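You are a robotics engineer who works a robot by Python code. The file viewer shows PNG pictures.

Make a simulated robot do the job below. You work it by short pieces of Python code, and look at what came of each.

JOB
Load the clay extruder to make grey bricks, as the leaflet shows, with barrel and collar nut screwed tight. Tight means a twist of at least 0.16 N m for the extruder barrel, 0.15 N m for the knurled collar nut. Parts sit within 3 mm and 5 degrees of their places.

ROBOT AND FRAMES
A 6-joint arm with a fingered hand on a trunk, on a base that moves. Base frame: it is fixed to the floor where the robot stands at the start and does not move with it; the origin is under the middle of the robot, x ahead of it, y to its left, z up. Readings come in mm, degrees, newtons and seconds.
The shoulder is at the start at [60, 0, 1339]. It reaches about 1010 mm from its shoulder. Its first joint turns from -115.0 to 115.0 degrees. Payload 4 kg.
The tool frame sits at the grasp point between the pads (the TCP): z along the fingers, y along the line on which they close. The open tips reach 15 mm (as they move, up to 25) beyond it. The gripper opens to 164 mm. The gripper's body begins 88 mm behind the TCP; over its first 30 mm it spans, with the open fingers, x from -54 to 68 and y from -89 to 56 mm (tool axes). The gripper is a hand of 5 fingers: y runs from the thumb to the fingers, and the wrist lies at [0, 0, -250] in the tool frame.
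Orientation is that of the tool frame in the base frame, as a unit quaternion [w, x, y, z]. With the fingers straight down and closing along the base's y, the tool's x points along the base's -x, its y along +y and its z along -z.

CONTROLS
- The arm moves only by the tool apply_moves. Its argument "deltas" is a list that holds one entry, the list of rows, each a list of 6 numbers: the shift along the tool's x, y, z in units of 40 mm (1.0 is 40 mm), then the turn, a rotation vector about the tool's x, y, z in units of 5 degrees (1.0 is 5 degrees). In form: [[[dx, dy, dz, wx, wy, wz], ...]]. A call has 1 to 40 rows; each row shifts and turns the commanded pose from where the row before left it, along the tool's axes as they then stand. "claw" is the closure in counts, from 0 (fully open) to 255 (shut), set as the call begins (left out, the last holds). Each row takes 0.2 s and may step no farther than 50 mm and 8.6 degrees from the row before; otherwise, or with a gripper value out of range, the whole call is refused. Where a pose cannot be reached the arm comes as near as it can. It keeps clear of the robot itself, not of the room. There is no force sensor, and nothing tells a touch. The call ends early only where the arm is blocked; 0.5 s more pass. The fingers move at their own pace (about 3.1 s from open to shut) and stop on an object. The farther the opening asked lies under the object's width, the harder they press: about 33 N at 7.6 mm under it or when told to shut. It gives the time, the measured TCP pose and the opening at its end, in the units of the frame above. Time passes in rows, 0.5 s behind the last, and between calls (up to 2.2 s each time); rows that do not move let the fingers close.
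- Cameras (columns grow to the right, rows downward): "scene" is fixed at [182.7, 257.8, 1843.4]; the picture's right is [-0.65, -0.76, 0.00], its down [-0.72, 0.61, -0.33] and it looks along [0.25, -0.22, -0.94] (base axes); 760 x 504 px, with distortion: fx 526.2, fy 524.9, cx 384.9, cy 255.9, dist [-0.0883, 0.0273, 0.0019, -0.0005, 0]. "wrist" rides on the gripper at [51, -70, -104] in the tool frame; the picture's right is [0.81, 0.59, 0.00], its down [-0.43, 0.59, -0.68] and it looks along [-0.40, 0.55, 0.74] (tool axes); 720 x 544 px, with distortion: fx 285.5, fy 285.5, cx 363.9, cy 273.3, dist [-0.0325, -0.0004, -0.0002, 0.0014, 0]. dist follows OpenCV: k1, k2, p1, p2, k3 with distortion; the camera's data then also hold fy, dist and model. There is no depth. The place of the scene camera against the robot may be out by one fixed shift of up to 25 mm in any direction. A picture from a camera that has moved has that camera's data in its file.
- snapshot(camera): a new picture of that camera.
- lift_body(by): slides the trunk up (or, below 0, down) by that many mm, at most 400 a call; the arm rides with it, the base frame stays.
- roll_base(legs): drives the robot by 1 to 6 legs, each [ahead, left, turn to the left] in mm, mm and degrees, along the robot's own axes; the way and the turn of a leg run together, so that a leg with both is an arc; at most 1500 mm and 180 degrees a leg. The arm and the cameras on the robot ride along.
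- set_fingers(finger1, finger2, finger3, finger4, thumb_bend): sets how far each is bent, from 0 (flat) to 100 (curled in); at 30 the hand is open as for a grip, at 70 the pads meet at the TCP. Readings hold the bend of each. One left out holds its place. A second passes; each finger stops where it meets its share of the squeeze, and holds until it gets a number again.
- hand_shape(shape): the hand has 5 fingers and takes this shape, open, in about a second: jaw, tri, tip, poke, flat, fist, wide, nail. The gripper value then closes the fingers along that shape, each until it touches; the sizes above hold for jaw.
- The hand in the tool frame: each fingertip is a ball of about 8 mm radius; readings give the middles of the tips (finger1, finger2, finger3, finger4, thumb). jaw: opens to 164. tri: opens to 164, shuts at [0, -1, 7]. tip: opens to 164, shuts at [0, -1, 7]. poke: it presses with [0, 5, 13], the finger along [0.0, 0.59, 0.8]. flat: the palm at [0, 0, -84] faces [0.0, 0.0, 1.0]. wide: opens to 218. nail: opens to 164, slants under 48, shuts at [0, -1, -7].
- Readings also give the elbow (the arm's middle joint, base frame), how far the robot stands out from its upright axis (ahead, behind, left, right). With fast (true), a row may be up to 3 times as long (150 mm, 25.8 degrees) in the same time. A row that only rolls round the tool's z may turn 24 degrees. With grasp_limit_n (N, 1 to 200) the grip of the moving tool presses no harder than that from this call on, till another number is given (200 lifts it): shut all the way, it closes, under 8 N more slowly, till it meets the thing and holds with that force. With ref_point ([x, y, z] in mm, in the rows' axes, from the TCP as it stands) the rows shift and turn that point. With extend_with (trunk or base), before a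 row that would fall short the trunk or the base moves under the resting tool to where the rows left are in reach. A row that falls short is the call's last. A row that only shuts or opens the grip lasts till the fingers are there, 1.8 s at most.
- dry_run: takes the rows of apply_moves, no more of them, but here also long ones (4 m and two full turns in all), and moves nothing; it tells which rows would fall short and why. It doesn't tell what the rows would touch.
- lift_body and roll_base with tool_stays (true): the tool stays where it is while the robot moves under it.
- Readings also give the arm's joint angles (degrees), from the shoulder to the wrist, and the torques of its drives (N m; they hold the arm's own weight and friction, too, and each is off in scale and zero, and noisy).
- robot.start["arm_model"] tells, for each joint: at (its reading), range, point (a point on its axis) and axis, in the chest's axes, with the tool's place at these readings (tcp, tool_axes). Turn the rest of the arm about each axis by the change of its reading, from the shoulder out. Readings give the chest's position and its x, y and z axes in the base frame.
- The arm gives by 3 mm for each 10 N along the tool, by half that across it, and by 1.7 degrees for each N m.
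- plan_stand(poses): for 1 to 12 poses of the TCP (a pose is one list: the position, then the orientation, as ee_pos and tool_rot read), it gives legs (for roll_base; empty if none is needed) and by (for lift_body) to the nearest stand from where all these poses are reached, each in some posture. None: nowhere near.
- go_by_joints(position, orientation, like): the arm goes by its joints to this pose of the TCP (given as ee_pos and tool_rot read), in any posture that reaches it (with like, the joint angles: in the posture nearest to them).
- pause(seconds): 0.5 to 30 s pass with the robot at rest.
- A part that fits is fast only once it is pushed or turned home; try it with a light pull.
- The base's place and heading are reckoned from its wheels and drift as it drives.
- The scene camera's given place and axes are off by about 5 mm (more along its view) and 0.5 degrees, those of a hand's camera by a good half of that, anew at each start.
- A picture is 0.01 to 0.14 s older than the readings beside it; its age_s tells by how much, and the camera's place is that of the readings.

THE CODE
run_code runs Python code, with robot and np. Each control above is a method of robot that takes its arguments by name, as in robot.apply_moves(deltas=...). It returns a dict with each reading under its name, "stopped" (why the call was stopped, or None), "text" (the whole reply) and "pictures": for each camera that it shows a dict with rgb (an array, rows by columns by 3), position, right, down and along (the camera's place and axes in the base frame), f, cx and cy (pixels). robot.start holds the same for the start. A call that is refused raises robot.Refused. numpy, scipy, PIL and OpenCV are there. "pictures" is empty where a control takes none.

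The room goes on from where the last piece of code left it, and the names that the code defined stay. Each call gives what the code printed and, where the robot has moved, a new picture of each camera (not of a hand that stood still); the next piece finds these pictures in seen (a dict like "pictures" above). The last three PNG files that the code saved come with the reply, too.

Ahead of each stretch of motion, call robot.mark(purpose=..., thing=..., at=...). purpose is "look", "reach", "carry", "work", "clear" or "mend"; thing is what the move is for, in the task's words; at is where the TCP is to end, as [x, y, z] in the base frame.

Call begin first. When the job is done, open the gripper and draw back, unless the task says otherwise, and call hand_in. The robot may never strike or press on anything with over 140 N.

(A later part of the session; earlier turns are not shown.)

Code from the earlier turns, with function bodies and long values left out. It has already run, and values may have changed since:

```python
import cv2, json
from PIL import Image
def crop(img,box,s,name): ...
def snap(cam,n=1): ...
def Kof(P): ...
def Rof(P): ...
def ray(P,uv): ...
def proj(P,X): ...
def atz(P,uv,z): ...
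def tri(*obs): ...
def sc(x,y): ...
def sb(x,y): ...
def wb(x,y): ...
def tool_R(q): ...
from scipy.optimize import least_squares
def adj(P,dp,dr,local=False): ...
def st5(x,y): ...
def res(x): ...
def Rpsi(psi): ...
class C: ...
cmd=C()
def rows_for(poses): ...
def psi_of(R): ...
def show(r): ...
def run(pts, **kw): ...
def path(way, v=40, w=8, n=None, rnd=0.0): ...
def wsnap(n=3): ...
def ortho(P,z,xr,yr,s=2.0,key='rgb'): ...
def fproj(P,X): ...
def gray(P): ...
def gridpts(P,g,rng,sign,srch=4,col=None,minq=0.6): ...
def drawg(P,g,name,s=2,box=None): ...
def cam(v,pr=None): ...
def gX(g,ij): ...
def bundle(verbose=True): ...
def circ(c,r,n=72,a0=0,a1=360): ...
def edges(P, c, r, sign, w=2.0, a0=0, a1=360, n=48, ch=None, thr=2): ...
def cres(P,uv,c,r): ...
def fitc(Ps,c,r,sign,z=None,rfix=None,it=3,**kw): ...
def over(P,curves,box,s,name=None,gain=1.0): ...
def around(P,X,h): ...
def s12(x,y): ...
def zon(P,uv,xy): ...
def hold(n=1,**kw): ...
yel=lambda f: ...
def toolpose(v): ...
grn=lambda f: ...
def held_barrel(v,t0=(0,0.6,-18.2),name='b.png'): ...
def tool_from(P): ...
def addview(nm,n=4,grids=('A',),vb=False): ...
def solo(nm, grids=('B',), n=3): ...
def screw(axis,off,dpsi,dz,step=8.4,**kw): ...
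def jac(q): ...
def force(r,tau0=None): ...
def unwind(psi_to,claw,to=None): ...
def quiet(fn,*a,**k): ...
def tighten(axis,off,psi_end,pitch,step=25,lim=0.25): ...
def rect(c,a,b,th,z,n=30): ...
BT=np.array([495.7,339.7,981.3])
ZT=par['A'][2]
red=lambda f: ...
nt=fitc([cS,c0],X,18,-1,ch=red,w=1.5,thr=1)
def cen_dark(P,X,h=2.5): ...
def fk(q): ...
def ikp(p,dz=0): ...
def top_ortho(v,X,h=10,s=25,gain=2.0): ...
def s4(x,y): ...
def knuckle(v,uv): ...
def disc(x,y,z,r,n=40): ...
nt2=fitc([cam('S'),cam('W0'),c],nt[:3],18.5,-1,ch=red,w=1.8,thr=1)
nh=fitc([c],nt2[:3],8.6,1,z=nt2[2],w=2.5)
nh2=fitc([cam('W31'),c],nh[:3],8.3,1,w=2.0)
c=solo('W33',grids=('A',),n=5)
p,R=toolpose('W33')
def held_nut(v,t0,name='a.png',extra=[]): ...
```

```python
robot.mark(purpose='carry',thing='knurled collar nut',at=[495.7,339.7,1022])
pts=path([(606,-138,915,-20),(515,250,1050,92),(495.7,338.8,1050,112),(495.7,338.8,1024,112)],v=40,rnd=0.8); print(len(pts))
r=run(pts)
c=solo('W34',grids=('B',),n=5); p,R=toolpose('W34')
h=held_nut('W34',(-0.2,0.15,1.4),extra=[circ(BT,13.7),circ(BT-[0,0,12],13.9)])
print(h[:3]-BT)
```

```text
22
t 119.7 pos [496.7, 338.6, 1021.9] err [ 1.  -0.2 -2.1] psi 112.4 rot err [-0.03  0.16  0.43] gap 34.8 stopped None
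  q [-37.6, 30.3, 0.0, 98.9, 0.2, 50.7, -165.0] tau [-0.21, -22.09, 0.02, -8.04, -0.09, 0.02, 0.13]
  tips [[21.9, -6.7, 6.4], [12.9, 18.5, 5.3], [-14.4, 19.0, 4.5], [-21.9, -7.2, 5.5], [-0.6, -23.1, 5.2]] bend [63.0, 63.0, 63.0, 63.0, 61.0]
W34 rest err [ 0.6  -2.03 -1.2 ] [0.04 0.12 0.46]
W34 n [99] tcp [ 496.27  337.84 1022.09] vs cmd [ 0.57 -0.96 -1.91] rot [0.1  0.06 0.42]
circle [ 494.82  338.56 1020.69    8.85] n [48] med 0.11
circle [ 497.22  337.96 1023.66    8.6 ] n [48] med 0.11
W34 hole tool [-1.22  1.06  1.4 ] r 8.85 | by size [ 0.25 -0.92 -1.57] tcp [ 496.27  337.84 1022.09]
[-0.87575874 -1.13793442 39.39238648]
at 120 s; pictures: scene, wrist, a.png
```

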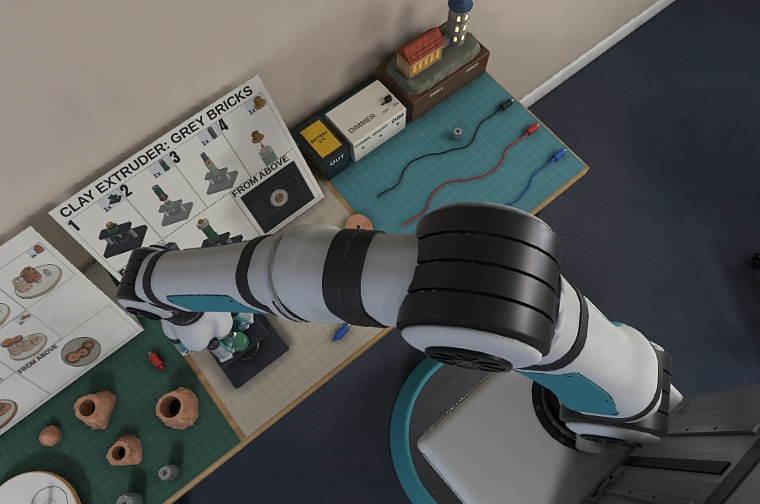

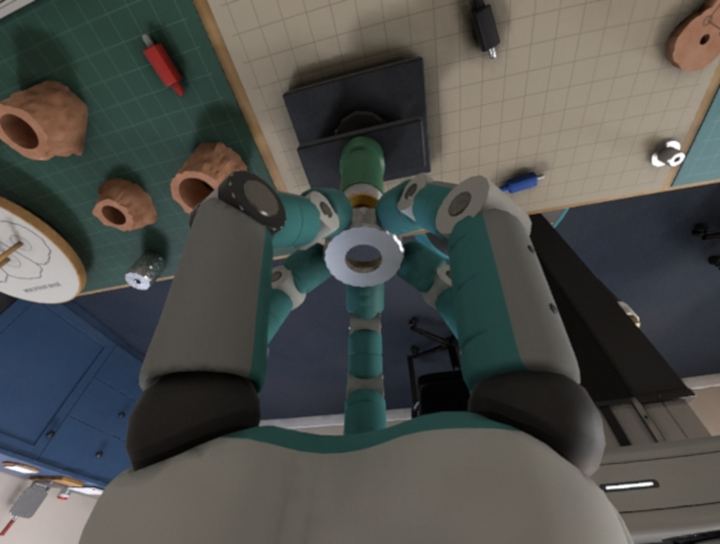

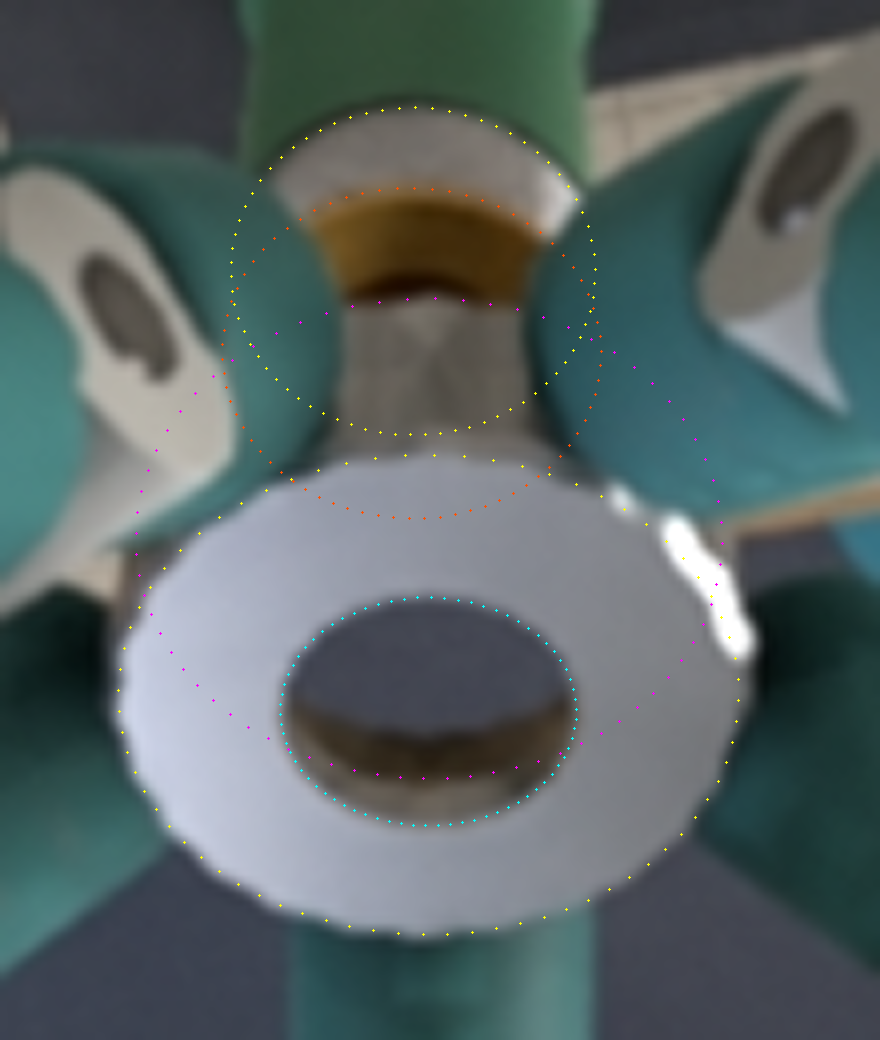

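```python
robot.mark(purpose='carry',thing='knurled collar nut',at=[496,339.4,1004])
r=run(path([(495.9,339.4,1018,112),(495.9,339.4,1004.5,112)],v=6)); force(r)
c=solo('W35',grids=('B',),n=5); p,R=toolpose('W35')
DT=np.r_[495.9,339.7,998.2]
h=held_nut('W35',(-0.5,0.15,0),extra=[circ(DT,6.6),circ(BT-[0,0,12],13.9)])
print(h[:3]-DT)
```

```text
t 121.4 pos [496.8, 340.9, 1003.8] err [ 0.9  1.5 -0.7] psi 112.4 rot err [-0.03  0.16  0.43] gap 34.8 stopped None
  q [-37.8, 32.2, 0.0, 98.9, 0.2, 48.8, -164.8] tau [-0.33, -21.63, -0.01, -7.81, -0.13, -0.04, 0.14]
  tips [[21.9, -6.7, 6.4], [12.9, 18.5, 5.3], [-14.4, 19.0, 4.5], [-21.9, -7.2, 5.5], [-0.6, -23.1, 5.2]] bend [63.0, 63.0, 63.0, 63.0, 61.0]
  hand pushes with [ 0.2  0.6 -0.2] N; tau7 0.14
W35 rest err [ 0.27 -0.49 -1.85] [0.07 0.09 0.46]
W35 n [96] tcp [ 496.47  340.19 1003.44] vs cmd [ 0.57  0.79 -1.06] rot [0.08 0.06 0.43]
circle [ 496.21  340.63 1003.44    8.65] n [47] med 0.11
circle [ 496.81  340.49 1004.18    8.6 ] n [46] med 0.11
W35 hole tool [-0.51  0.08 -0.  ] r 8.65 | by size [-0.15 -0.43 -0.74] tcp [ 496.47  340.19 1003.44]
[0.30629255 0.93068265 5.24375472]
at 121 s; pictures: scene, wrist, a.png
```

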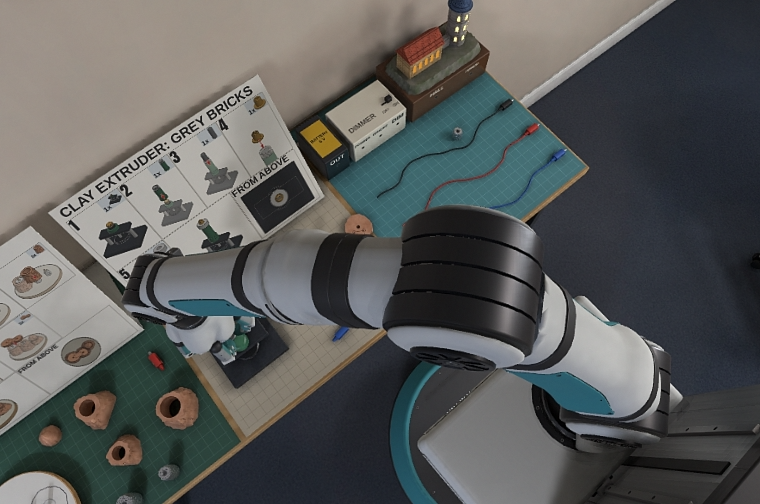

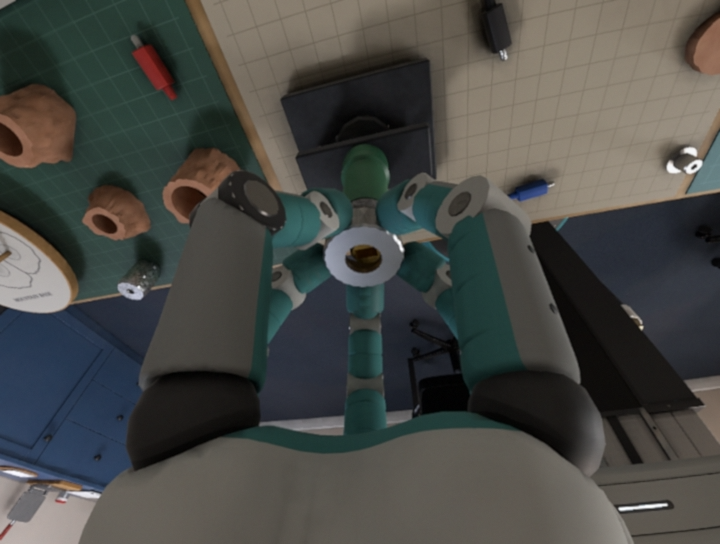

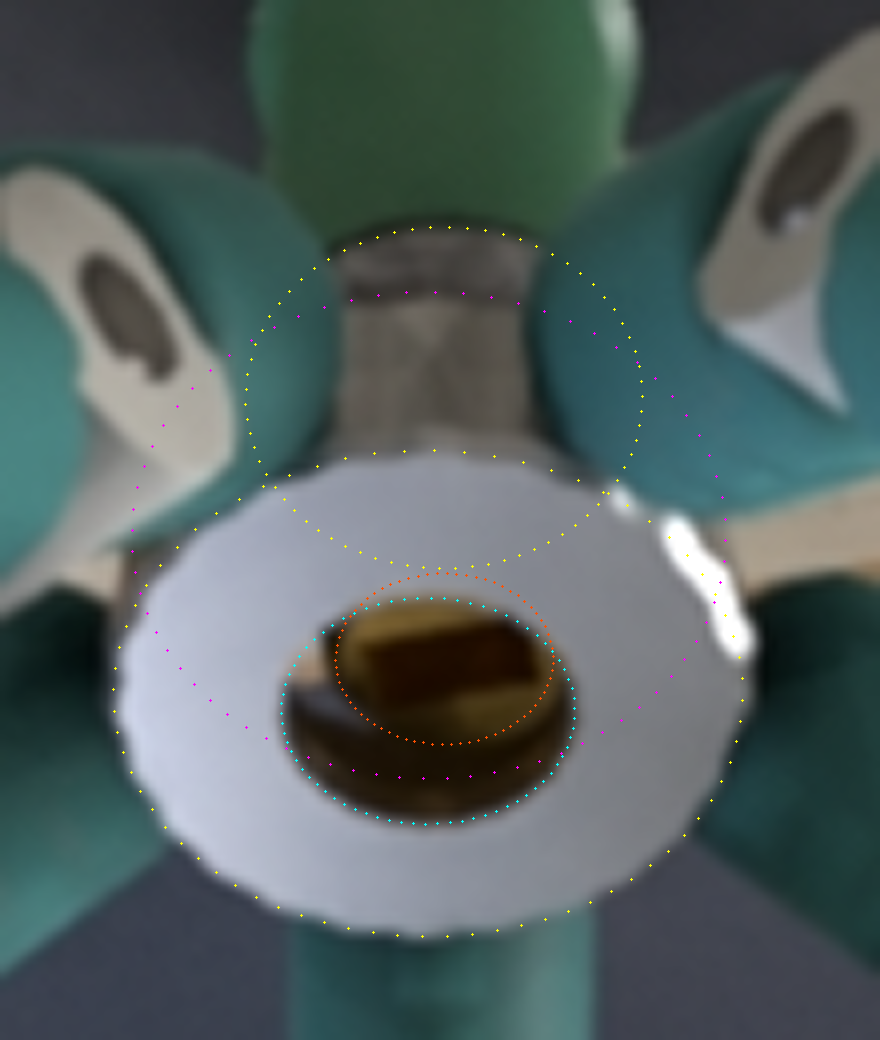

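```python
r=run([(495.6,338.7,z,112) for z in (1004,1002.5,1000.5,998.5,997)]); force(r)
c=solo('W36',grids=('B',),n=5); p,R=toolpose('W36')
h=held_nut('W36',(-0.5,0.15,0),extra=[circ(DT,6.6),circ(BT-[0,0,12],13.9)])
print(h[:3]-DT)
```

```text
t 122.7 pos [496.1, 339.7, 996.8] err [ 0.5  1.  -0.2] psi 112.4 rot err [-0.03  0.16  0.43] gap 35.2 stopped None
  q [-37.7, 32.9, 0.0, 99.2, 0.2, 47.9, -164.9] tau [-0.48, -22.08, -0.11, -7.47, -0.19, 0.01, 0.15]
  tips [[21.9, -6.7, 6.4], [12.9, 18.5, 5.3], [-14.4, 19.0, 4.5], [-21.9, -7.2, 5.5], [-0.6, -23.1, 5.2]] bend [63.0, 63.0, 63.0, 63.0, 61.0]
  hand pushes with [-0.   0.3  0.2] N; tau7 0.15
W36 rest err [ 0.26  0.3  -0.73] [0.08 0.03 0.48]
W36 n [95] tcp [496.26 339.12 995.64] vs cmd [ 0.66  0.42 -1.36] rot [0.07 0.05 0.42]
circle [495.77 339.46 995.64   8.89] n [47] med 0.11
circle [498.43 338.79 998.92   8.6 ] n [48] med 0.11
W36 hole tool [-0.5   0.33  0.  ] r 8.89 | by size [ 1.12 -1.87 -3.29] tcp [496.26 339.12 995.64]
[-0.1319255  -0.24203556 -2.56354409]
at 123 s; pictures: scene, wrist, a.png
```

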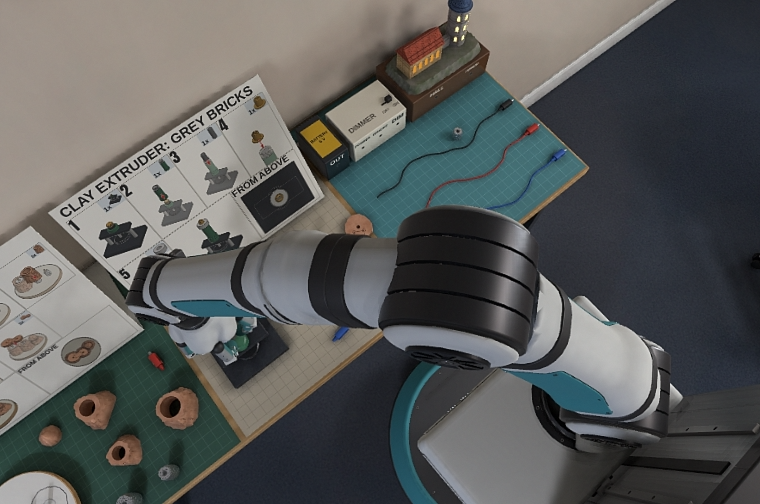

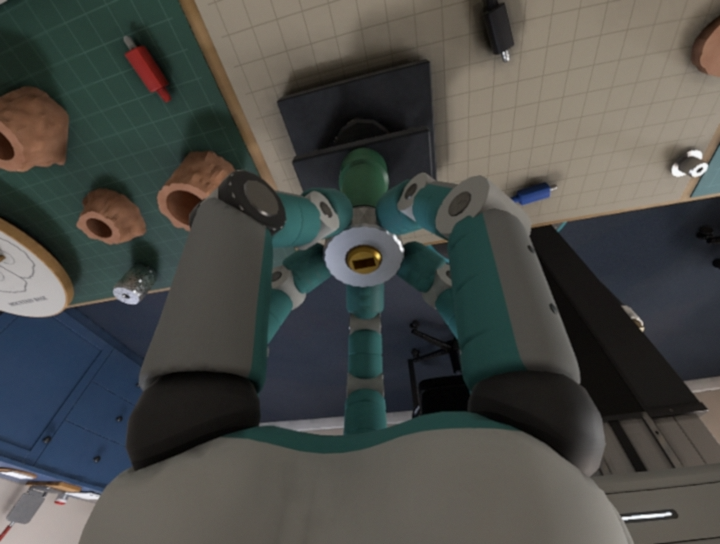

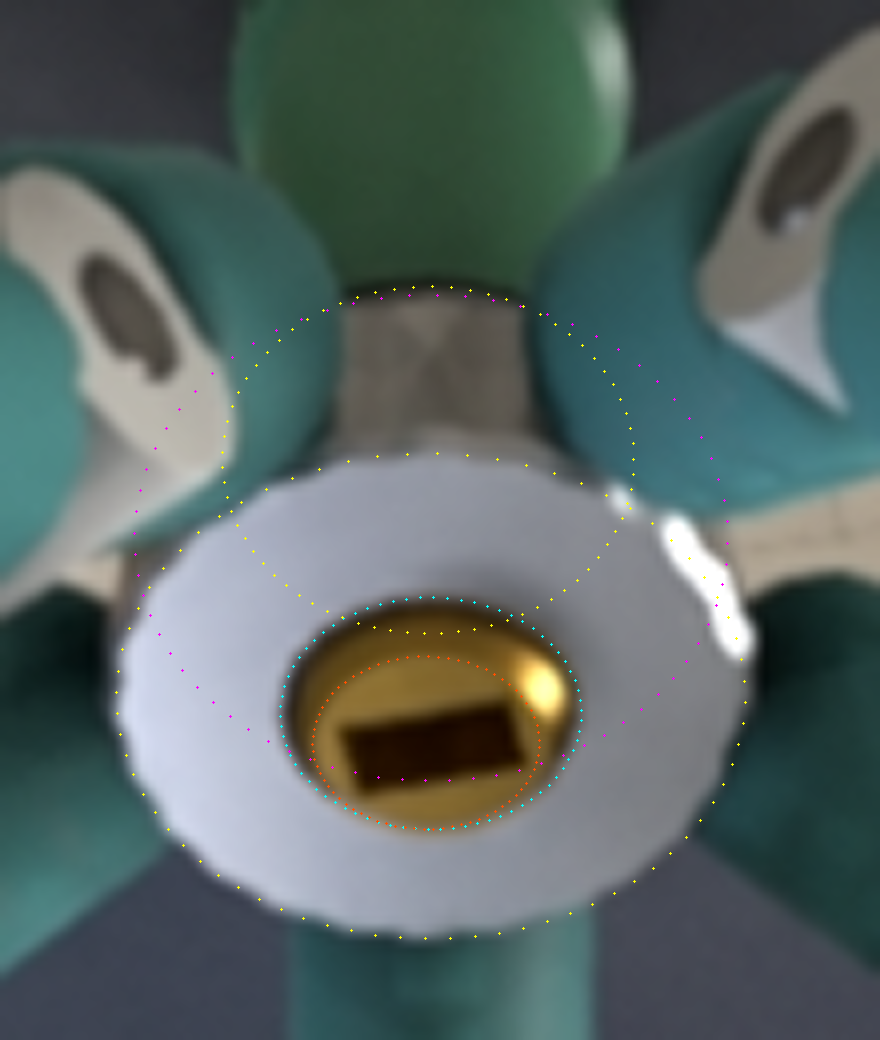

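```python
r=run([(495.6,338.7,z,112) for z in (995.5,993.8,992.3)]); force(r)
c=solo('W37',grids=('B',),n=5); p,R=toolpose('W37')
over(c,[circ(p+R@np.array([-0.5,0.15,0]),18.5),circ(DT,6.6)],(310,170,420,300),8,'a.png',1.3);
```

```text
t 123.7 pos [496.5, 339.6, 992.3] err [0.9 0.9 0. ] psi 112.6 rot err [ 0.09 -0.06  0.59] gap 35.2 stopped None
  q [-37.7, 33.1, 0.0, 99.5, 0.1, 47.2, -164.9] tau [-0.13, -20.71, 0.17, -7.29, -0.47, 0.41, 0.15]
  tips [[21.9, -6.7, 6.4], [13.7, 18.6, 5.3], [-14.4, 19.0, 4.5], [-23.5, -6.8, 5.2], [0.2, -22.7, 5.9]] bend [63.0, 63.0, 63.0, 63.0, 61.0]
  hand pushes with [-0.4 -1.4 -0.5] N; tau7 0.15
W37 rest err [ 1.01  0.23 -1.42] [0.2  0.   0.47]
W37 n [92] tcp [495.97 338.76 991.4 ] vs cmd [ 0.37  0.06 -0.9 ] rot [ 0.13 -0.06  0.44]
at 124 s; pictures: scene, wrist, a.png
```

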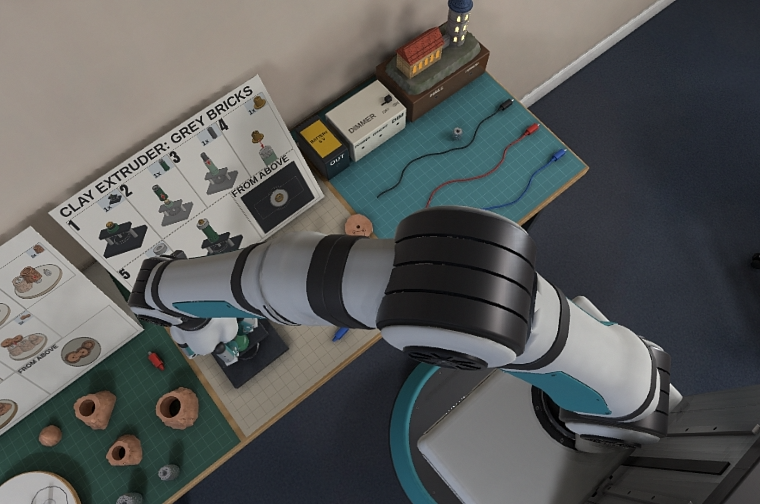

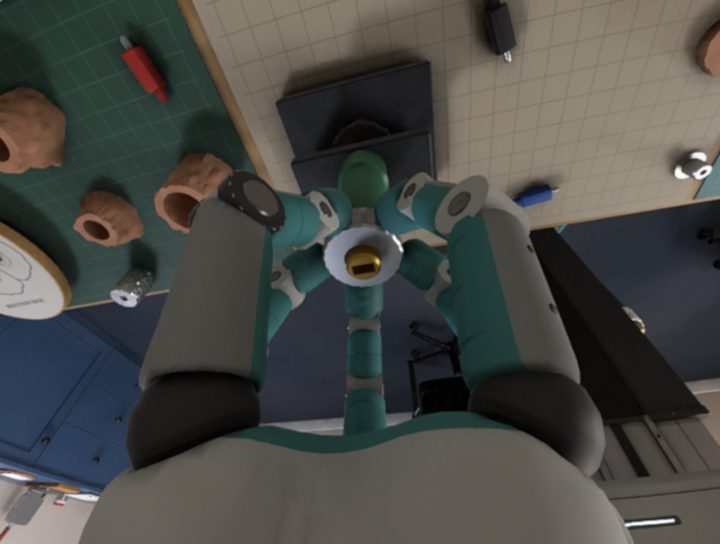

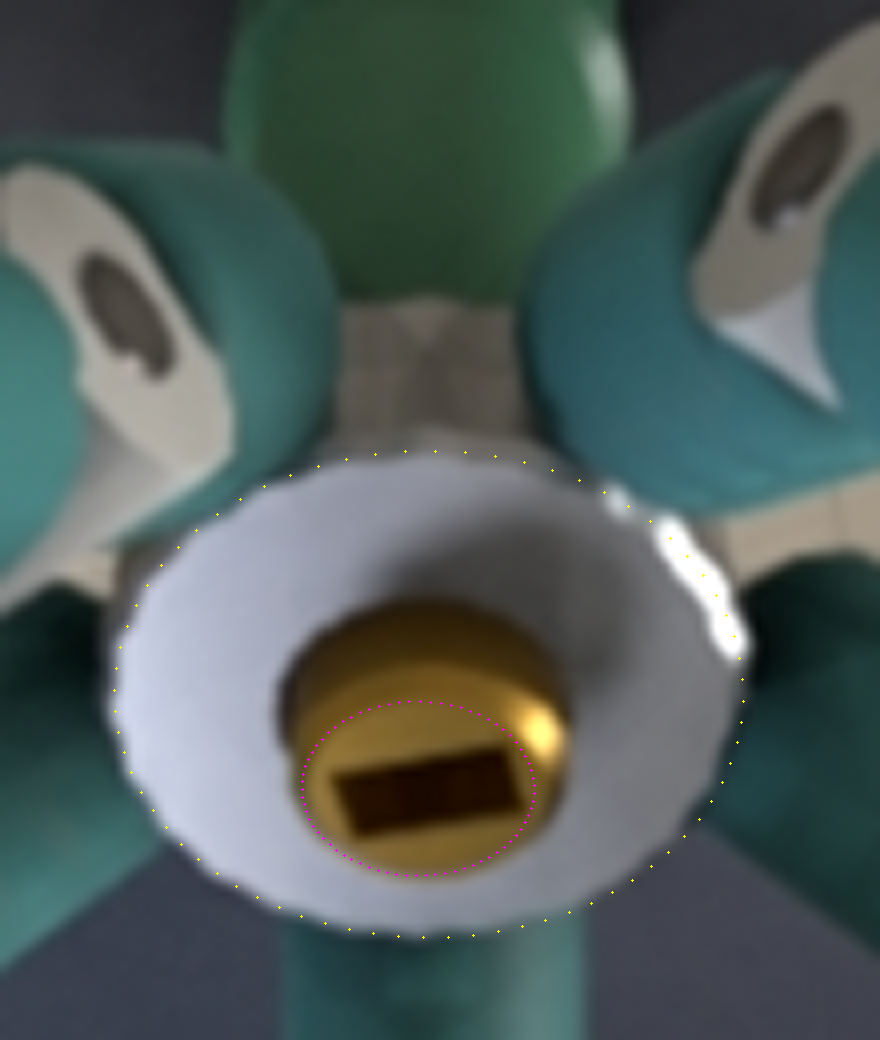

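```python
robot.mark(purpose='work',thing='knurled collar nut',at=[495.7,339.7,990])
AX=(495.3,339.5); OFF=(-0.6,0.1)
def nutz(v,z0,name='a.png',x0=None):
    c=cam(v); p,R=toolpose(v); az=np.degrees(np.arctan2(*(c['position']-p)[[1,0]]))
    best=[]
    G=gray(c)
    # near edge of the hole, on the barrel's axis: solve for its height
    z=z0
    for it in range(3):
        e=edges(c,np.r_[BT[:2],z],8.7,1,w=2.5,a0=az-50,a1=az+50,n=24)
        z=least_squares(lambda y: cres(c,e,np.r_[BT[:2],y[0]],8.7),[z],loss='soft_l1').x[0]
    print(v,'nut top z %.2f'%z)
    if name:
        a=over(c,[circ([*BT[:2],z],18.5),circ([*BT[:2],z],8.7),circ(DT,6.6)],(315,205,415,305),7,None,1.3)
        b=cv2.resize(top_ortho(v,DT),(700,700)); Image.fromarray(np.hstack([a,b])).save(name)
    return z
nutz('W37',991.4,None)
r=screw(AX,OFF,-30,-1.1); force(r)
r=screw(AX,OFF,-150,-0.6); force(r)
c=solo('W38',grids=('B',),n=5); nutz('W38',990.6)
```

```text
W37 nut top z 991.24
t 124.9 pos [496.3, 339.5, 992.0] err [1.  0.6 0.8] psi 82.2 rot err [ 0.16 -0.01  0.21] gap 35.0 stopped None
  q [-37.7, 33.2, 0.0, 99.4, 0.3, 47.2, -134.7] tau [-0.13, -19.7, 0.17, -6.18, -0.32, 0.45, 0.11]
  tips [[22.0, -6.5, 5.3], [13.7, 18.6, 5.3], [-14.4, 19.0, 4.5], [-23.0, -8.4, 5.3], [0.4, -23.0, 5.2]] bend [63.0, 63.0, 63.0, 63.0, 61.0]
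  hand pushes with [-0.9 -1.2 -2.7] N; tau7 0.11
t 128.8 pos [495.9, 340.3, 990.5] err [ 0.9  0.3 -0.1] psi -67.7 rot err [-0.41  0.    0.27] gap 35.1 stopped None
  q [-38.1, 33.5, 0.0, 99.0, -0.3, 47.5, 16.0] tau [-2.87, -19.02, 0.04, -6.06, 0.36, 0.5, 0.14]
  tips [[21.4, -7.7, 4.8], [13.2, 19.2, 5.3], [-14.0, 19.0, 5.8], [-23.0, -8.4, 5.3], [0.4, -23.0, 5.2]] bend [64.0, 63.0, 63.0, 63.0, 62.0]
  hand pushes with [-3.6  2.1 -3.5] N; tau7 0.14
W38 rest err [ 0.62 -0.12 -0.76] [-0.29  0.04  0.2 ]
W38 n [93] tcp [495.41 340.81 990.5 ] vs cmd [ 0.43  0.79 -0.1 ] rot [-0.31  0.12  0.31]
W38 nut top z 990.99
at 129 s; pictures: scene, wrist, a.png
```

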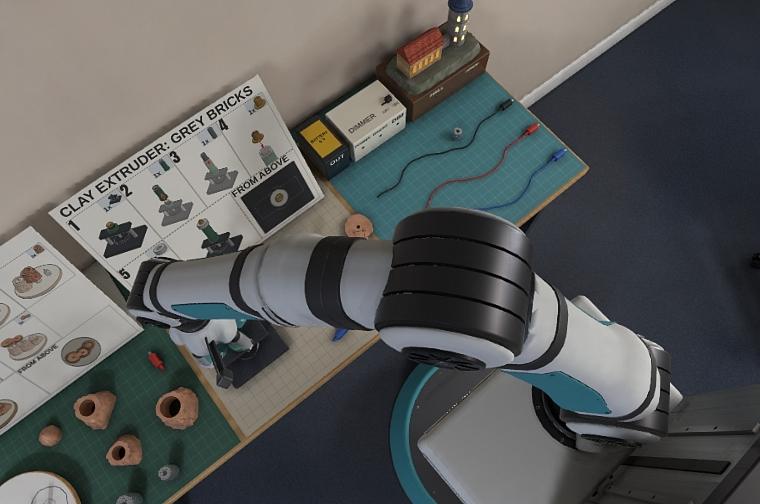

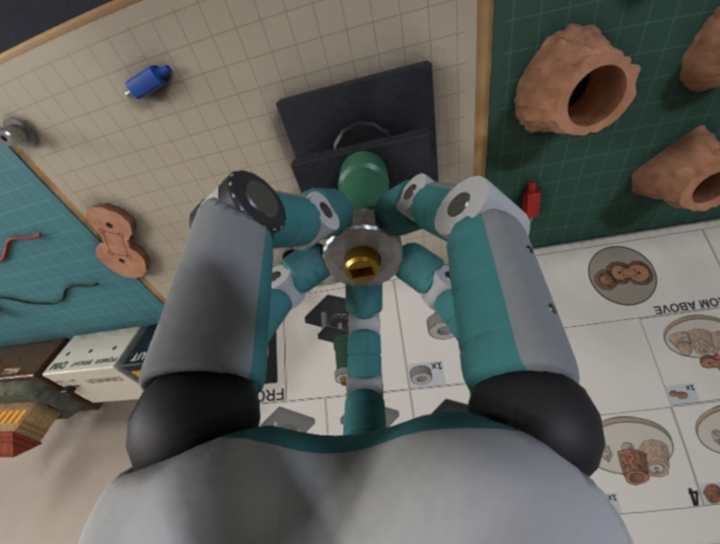

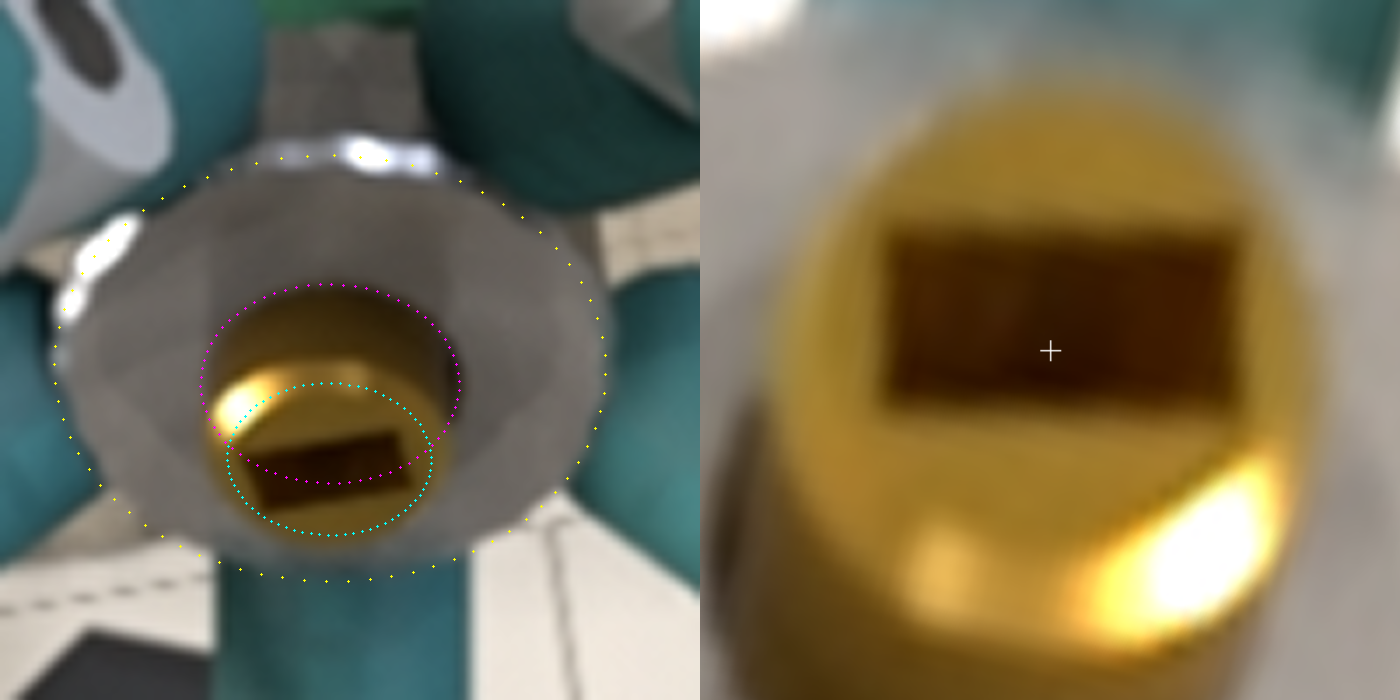

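```python
AX=(495.6,339.3); OFF=(-0.8,0.2)
r=screw(AX,OFF,-149,-0.5); force(r)
c=solo('W39',grids=('B',),n=5); nutz('W39',990.2)
```

```text
t 132.8 pos [496.7, 339.4, 989.8] err [ 0.3  0.4 -0.3] psi 143.3 rot err [-0.18  0.18  0.28] gap 35.1 stopped None
  q [-37.8, 33.6, 0.0, 99.0, -0.1, 47.6, 164.7] tau [-2.53, -22.66, -0.14, -8.33, 0.25, 0.06, 0.15]
  tips [[21.5, -7.1, 6.4], [13.2, 19.2, 5.3], [-14.0, 19.0, 5.8], [-23.4, -6.7, 4.5], [0.4, -23.0, 5.2]] bend [63.0, 63.0, 63.0, 63.0, 62.0]
  hand pushes with [-1.9  2.6  1.9] N; tau7 0.15
W39 rest err [ 0.1  -0.08  0.41] [-0.13  0.24  0.07]
W39 n [76] tcp [496.78 339.29 990.07] vs cmd [ 0.42  0.31 -0.03] rot [-0.17  0.22  0.15]
W39 nut top z 989.45
at 133 s; pictures: scene, wrist, a.png
```

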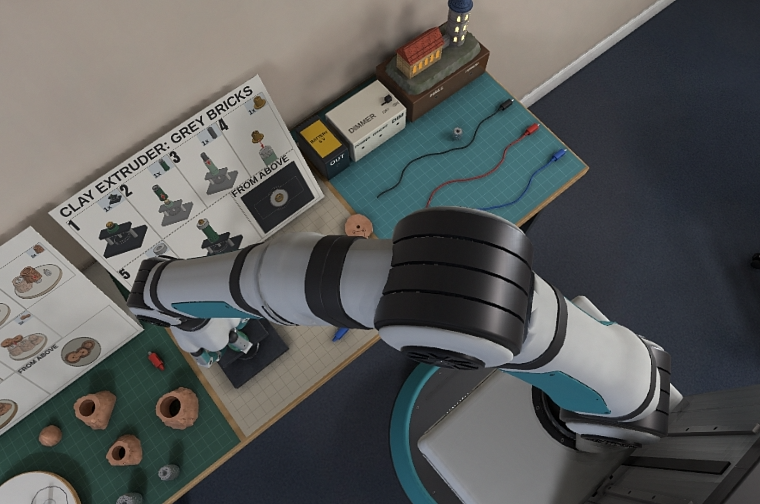

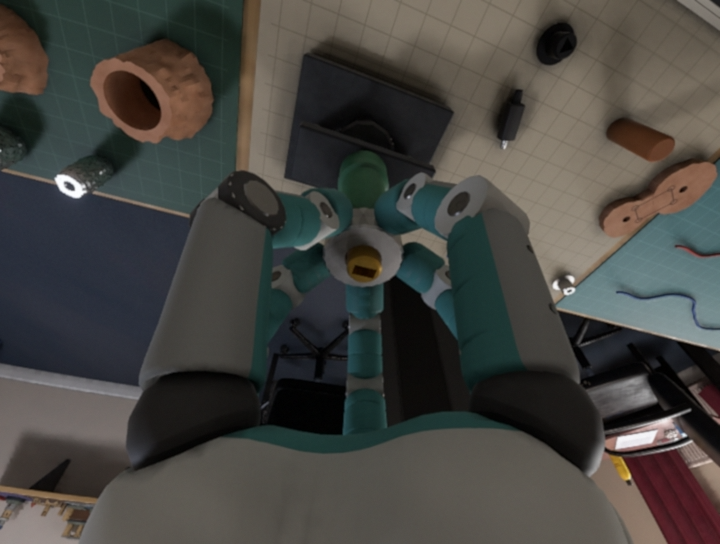

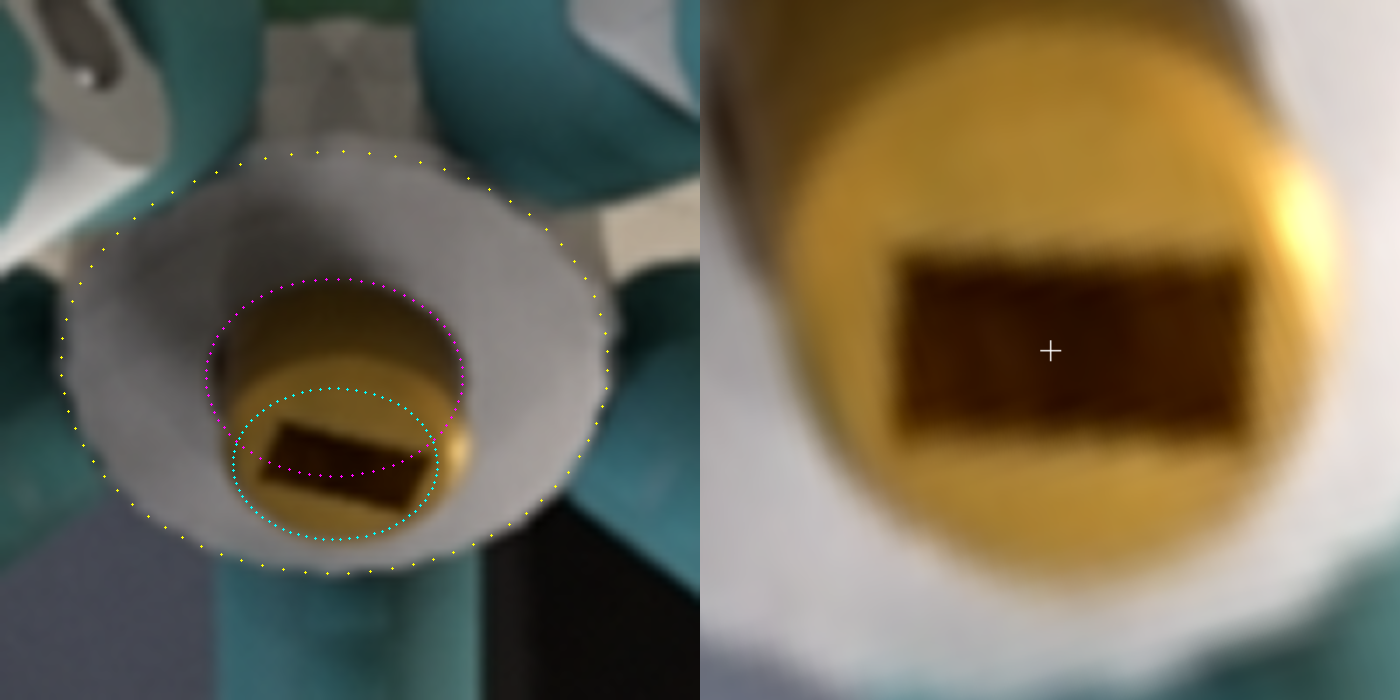

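```python
robot.mark(purpose='work',thing='knurled collar nut',at=[495.7,339.7,988])
r=unwind(112,178,to=(495.6,339.0,988.8))
c=solo('W40',grids=('B',),n=3); nutz('W40',989.7,None)
p,R=toolpose('W40'); AX=tuple(cmd.p[:2]+0.8*(BT[:2]-p[:2])); print(AX)
r=run([(*AX,cmd.p[2],112)]*1,claw=255); force(r)
r=screw(AX,(0,0),-50,-1.3); force(r)
if r['joint torques'][6]<0.25: r=tighten(AX,(0,0),-217,1.5,step=56)
c=solo('W41',grids=('B',),n=5); nutz('W41',988.3)
```

```text
t 137.2 pos [495.1, 340.2, 988.3] err [-0.5  1.2 -0.5] psi 112.6 rot err [-0.22  0.29  0.59] gap 49.6 stopped None
  q [-37.9, 33.6, 0.0, 99.2, 0.0, 47.3, -164.8] tau [-0.48, -22.06, 0.16, -7.37, -0.12, -0.05, 0.09]
  tips [[32.0, -10.7, 7.0], [19.7, 26.9, 7.3], [-19.8, 25.7, 7.2], [-30.9, -9.6, 7.1], [-0.1, -32.5, 5.2]] bend [58.0, 58.0, 58.0, 58.0, 58.0]
W40 rest err [ 0.71 -0.72 -0.38] [-0.19  0.13  0.71]
W40 n [89] tcp [495.01 339.36 988.44] vs cmd [-0.59  0.36 -0.36] rot [-0.16  0.17  0.61]
W40 nut top z 989.95
(np.float64(496.15050321824424), np.float64(339.2746855504218))
t 139.4 pos [495.8, 340.3, 987.3] err [-0.4  1.  -1.5] psi 112.3 rot err [-0.22  0.29  0.33] gap 33.1 stopped None
  q [-37.8, 33.7, 0.0, 99.2, 0.0, 47.3, -164.5] tau [-0.07, -25.83, -0.05, -8.6, -0.14, 0.17, 0.11]
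  tips [[21.2, -7.3, 6.3], [12.9, 18.9, 7.0], [-13.5, 18.9, 5.8], [-22.6, -7.3, 6.1], [-0.4, -23.1, 5.5]] bend [63.0, 63.0, 63.0, 63.0, 62.0]
  hand pushes with [-0.5 -0.3  6.5] N; tau7 0.11
t 141.1 pos [495.7, 340.3, 987.0] err [-0.5  1.  -0.5] psi 62.5 rot err [-0.12  0.2   0.52] gap 33.1 stopped None
  q [-37.8, 33.6, 0.0, 99.4, 0.1, 47.0, -114.8] tau [0.92, -24.23, 0.31, -8.52, -0.45, 0.53, 0.12]
  tips [[21.2, -7.3, 6.3], [12.9, 18.9, 7.0], [-14.6, 19.0, 5.6], [-22.6, -7.3, 6.1], [-0.4, -23.1, 5.5]] bend [63.0, 63.0, 63.0, 63.0, 62.0]
  hand pushes with [-0.4 -2.4  5.5] N; tau7 0.12
psi 6 q7 -58.8 tau7 0.19 yawerr 0.42 z 986.8 gap 33.2 [-1.7 -2.1  5.5] None
psi -50 q7 -2.5 tau7 0.11 yawerr 0.20 z 987.2 gap 33.2 [-3.5  0.7  5.7] None
psi -106 q7 53.8 tau7 0.19 yawerr 0.31 z 986.9 gap 33.2 [-3.9  1.1  5.7] None
psi -162 q7 109.7 tau7 0.16 yawerr 0.30 z 986.6 gap 33.4 [-4.2  1.4  8.5] None
psi -217 q7 164.6 tau7 0.11 yawerr 0.53 z 986.4 gap 33.4 [0.7 0.8 7.7] None
W41 rest err [-0.76 -0.08 -0.04] [-0.32  0.1   0.47]
W41 n [74] tcp [495.74 339.42 986.16] vs cmd [-0.41  0.14 -0.18] rot [-0.3   0.19  0.4 ]
W41 nut top z 988.20
at 150 s; pictures: scene, wrist, a.png
```

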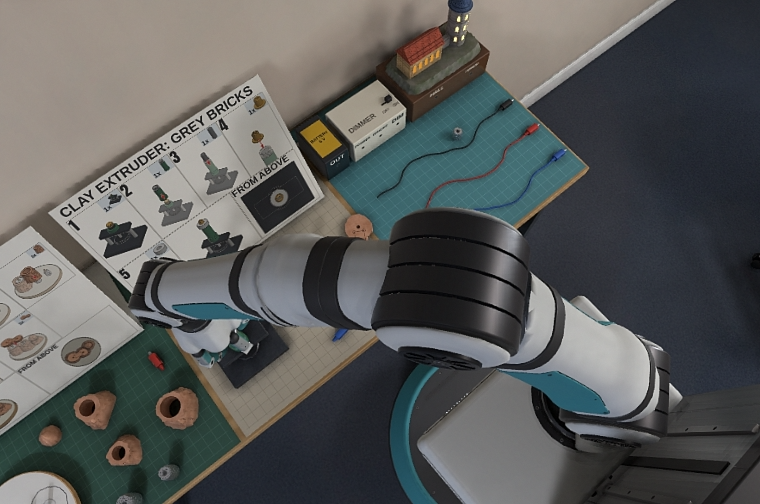

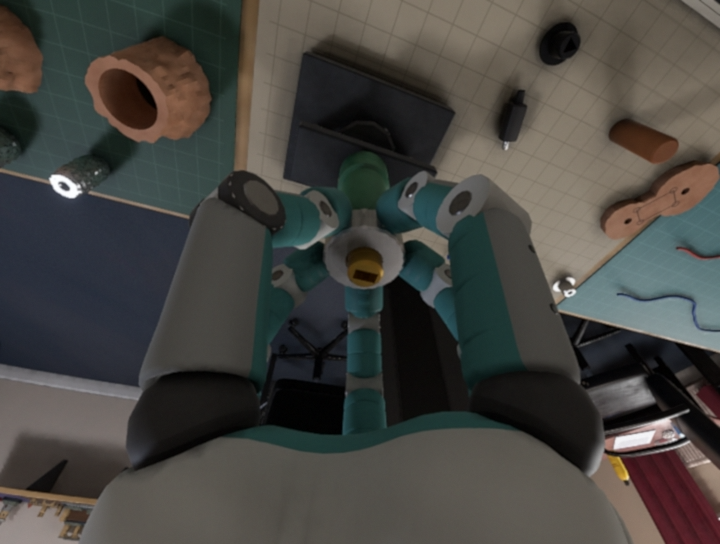

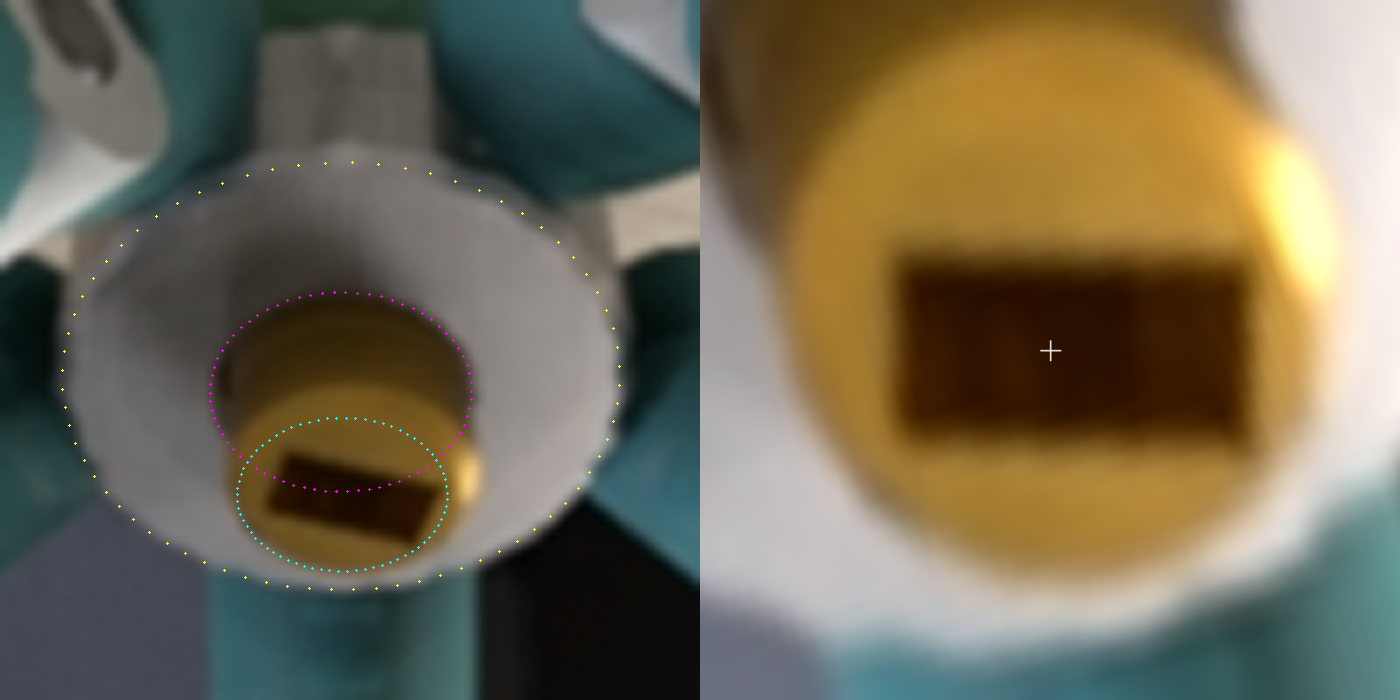

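```python
robot.mark(purpose='work',thing='knurled collar nut',at=[495.7,339.7,985])
r=unwind(112,178,to=(496.2,339.2,987.2))
c=solo('W42',grids=('B',),n=3); nutz('W42',988.4,None)
p,R=toolpose('W42'); AX=tuple(cmd.p[:2]+0.6*(BT[:2]-p[:2])); print(AX)
r=run([(*AX,cmd.p[2],112)]*1,claw=255); force(r)
r=screw(AX,(0,0),-30,-2.4); force(r)
if r['joint torques'][6]<0.25: r=tighten(AX,(0,0),-217,1.5,step=30)
c=solo('W43',grids=('B',),n=5); nutz('W43',987)
```

```text
t 154.9 pos [495.7, 339.0, 989.9] err [-0.5 -0.2  2.7] psi 112.3 rot err [-0.03  0.16  0.27] gap 49.9 stopped None
  q [-37.8, 33.5, 0.0, 99.2, 0.2, 47.2, -164.6] tau [-0.18, -21.56, -0.06, -7.67, -0.22, -0.06, 0.12]
  tips [[30.7, -10.8, 5.7], [19.7, 27.2, 5.7], [-19.1, 25.2, 6.6], [-31.6, -11.4, 7.2], [-0.2, -33.2, 7.5]] bend [58.0, 58.0, 58.0, 57.0, 58.0]
W42 rest err [-0.72  0.51  2.28] [0.15 0.01 0.22]
W42 n [88] tcp [495.84 339.15 988.91] vs cmd [-0.36 -0.05  1.71] rot [0.04 0.07 0.18]
W42 nut top z 988.65
(np.float64(496.11447717014505), np.float64(339.5310542839193))
t 156.4 pos [495.7, 340.6, 986.9] err [-0.4  1.1 -0.3] psi 112.3 rot err [-0.03  0.16  0.27] gap 33.9 stopped None
  q [-37.8, 33.6, 0.0, 99.3, 0.2, 47.0, -164.4] tau [0.27, -23.4, -0.36, -7.3, -0.44, 0.35, 0.13]
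  tips [[22.5, -7.2, 6.1], [14.2, 20.6, 4.4], [-13.6, 17.8, 6.2], [-22.0, -6.4, 6.5], [0.2, -23.0, 5.6]] bend [63.0, 63.0, 63.0, 63.0, 62.0]
  hand pushes with [-0.3 -1.6  2.8] N; tau7 0.13
t 157.7 pos [495.9, 340.6, 986.5] err [-0.2  1.1  1.7] psi 82.3 rot err [ 0.15 -0.17  0.3 ] gap 34.1 stopped None
  q [-37.8, 33.6, 0.0, 99.4, 0.1, 46.6, -134.5] tau [1.06, -19.71, -0.08, -5.16, -0.61, 0.87, 0.14]
  tips [[23.2, -7.5, 6.3], [13.6, 19.5, 5.1], [-13.6, 17.8, 6.2], [-22.0, -7.5, 6.6], [0.2, -23.0, 5.6]] bend [63.0, 63.0, 63.0, 63.0, 62.0]
  hand pushes with [-1.1 -3.7 -2.4] N; tau7 0.14
psi 52 q7 -104.2 tau7 0.23 yawerr 0.31 z 986.4 gap 34.1 [-2.  -3.4 -2.8] None
psi 22 q7 -74.8 tau7 0.17 yawerr 0.37 z 988.2 gap 34.1 [-4.8 -0.6 -2.5] None
psi -8 q7 -44.3 tau7 0.14 yawerr 0.09 z 988.1 gap 34.1 [-4.2 -0.7 -2.7] None
psi -38 q7 -14.3 tau7 0.16 yawerr 0.33 z 987.6 gap 34.1 [-5.7  2.5 -0.3] None
psi -68 q7 15.2 tau7 0.14 yawerr 0.33 z 987.5 gap 34.1 [-3.8  1.  -0.4] None
psi -98 q7 45.6 tau7 0.17 yawerr 0.05 z 986.0 gap 34.1 [-2.5  3.1 -1. ] None
psi -128 q7 75.6 tau7 0.16 yawerr -0.05 z 985.9 gap 34.1 [-2.7  4.  -1.2] None
psi -158 q7 105.4 tau7 0.12 yawerr 0.26 z 987.0 gap 34.0 [ 1.3  0.7 -3. ] None
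psi -188 q7 135.5 tau7 0.18 yawerr 0.09 z 987.0 gap 34.0 [ 1.4  1.1 -0.9] None
psi -217 q7 164.7 tau7 0.14 yawerr 0.17 z 986.7 gap 34.1 [ 0.7 -1.4 -0.5] None
W43 rest err [-1.67  0.9   1.93] [ 0.05 -0.07  0.14]
W43 n [74] tcp [495.14 340.03 985.85] vs cmd [-0.97  0.5   2.29] rot [0.06 0.02 0.23]
W43 nut top z 986.78
at 169 s; pictures: scene, wrist, a.png
```

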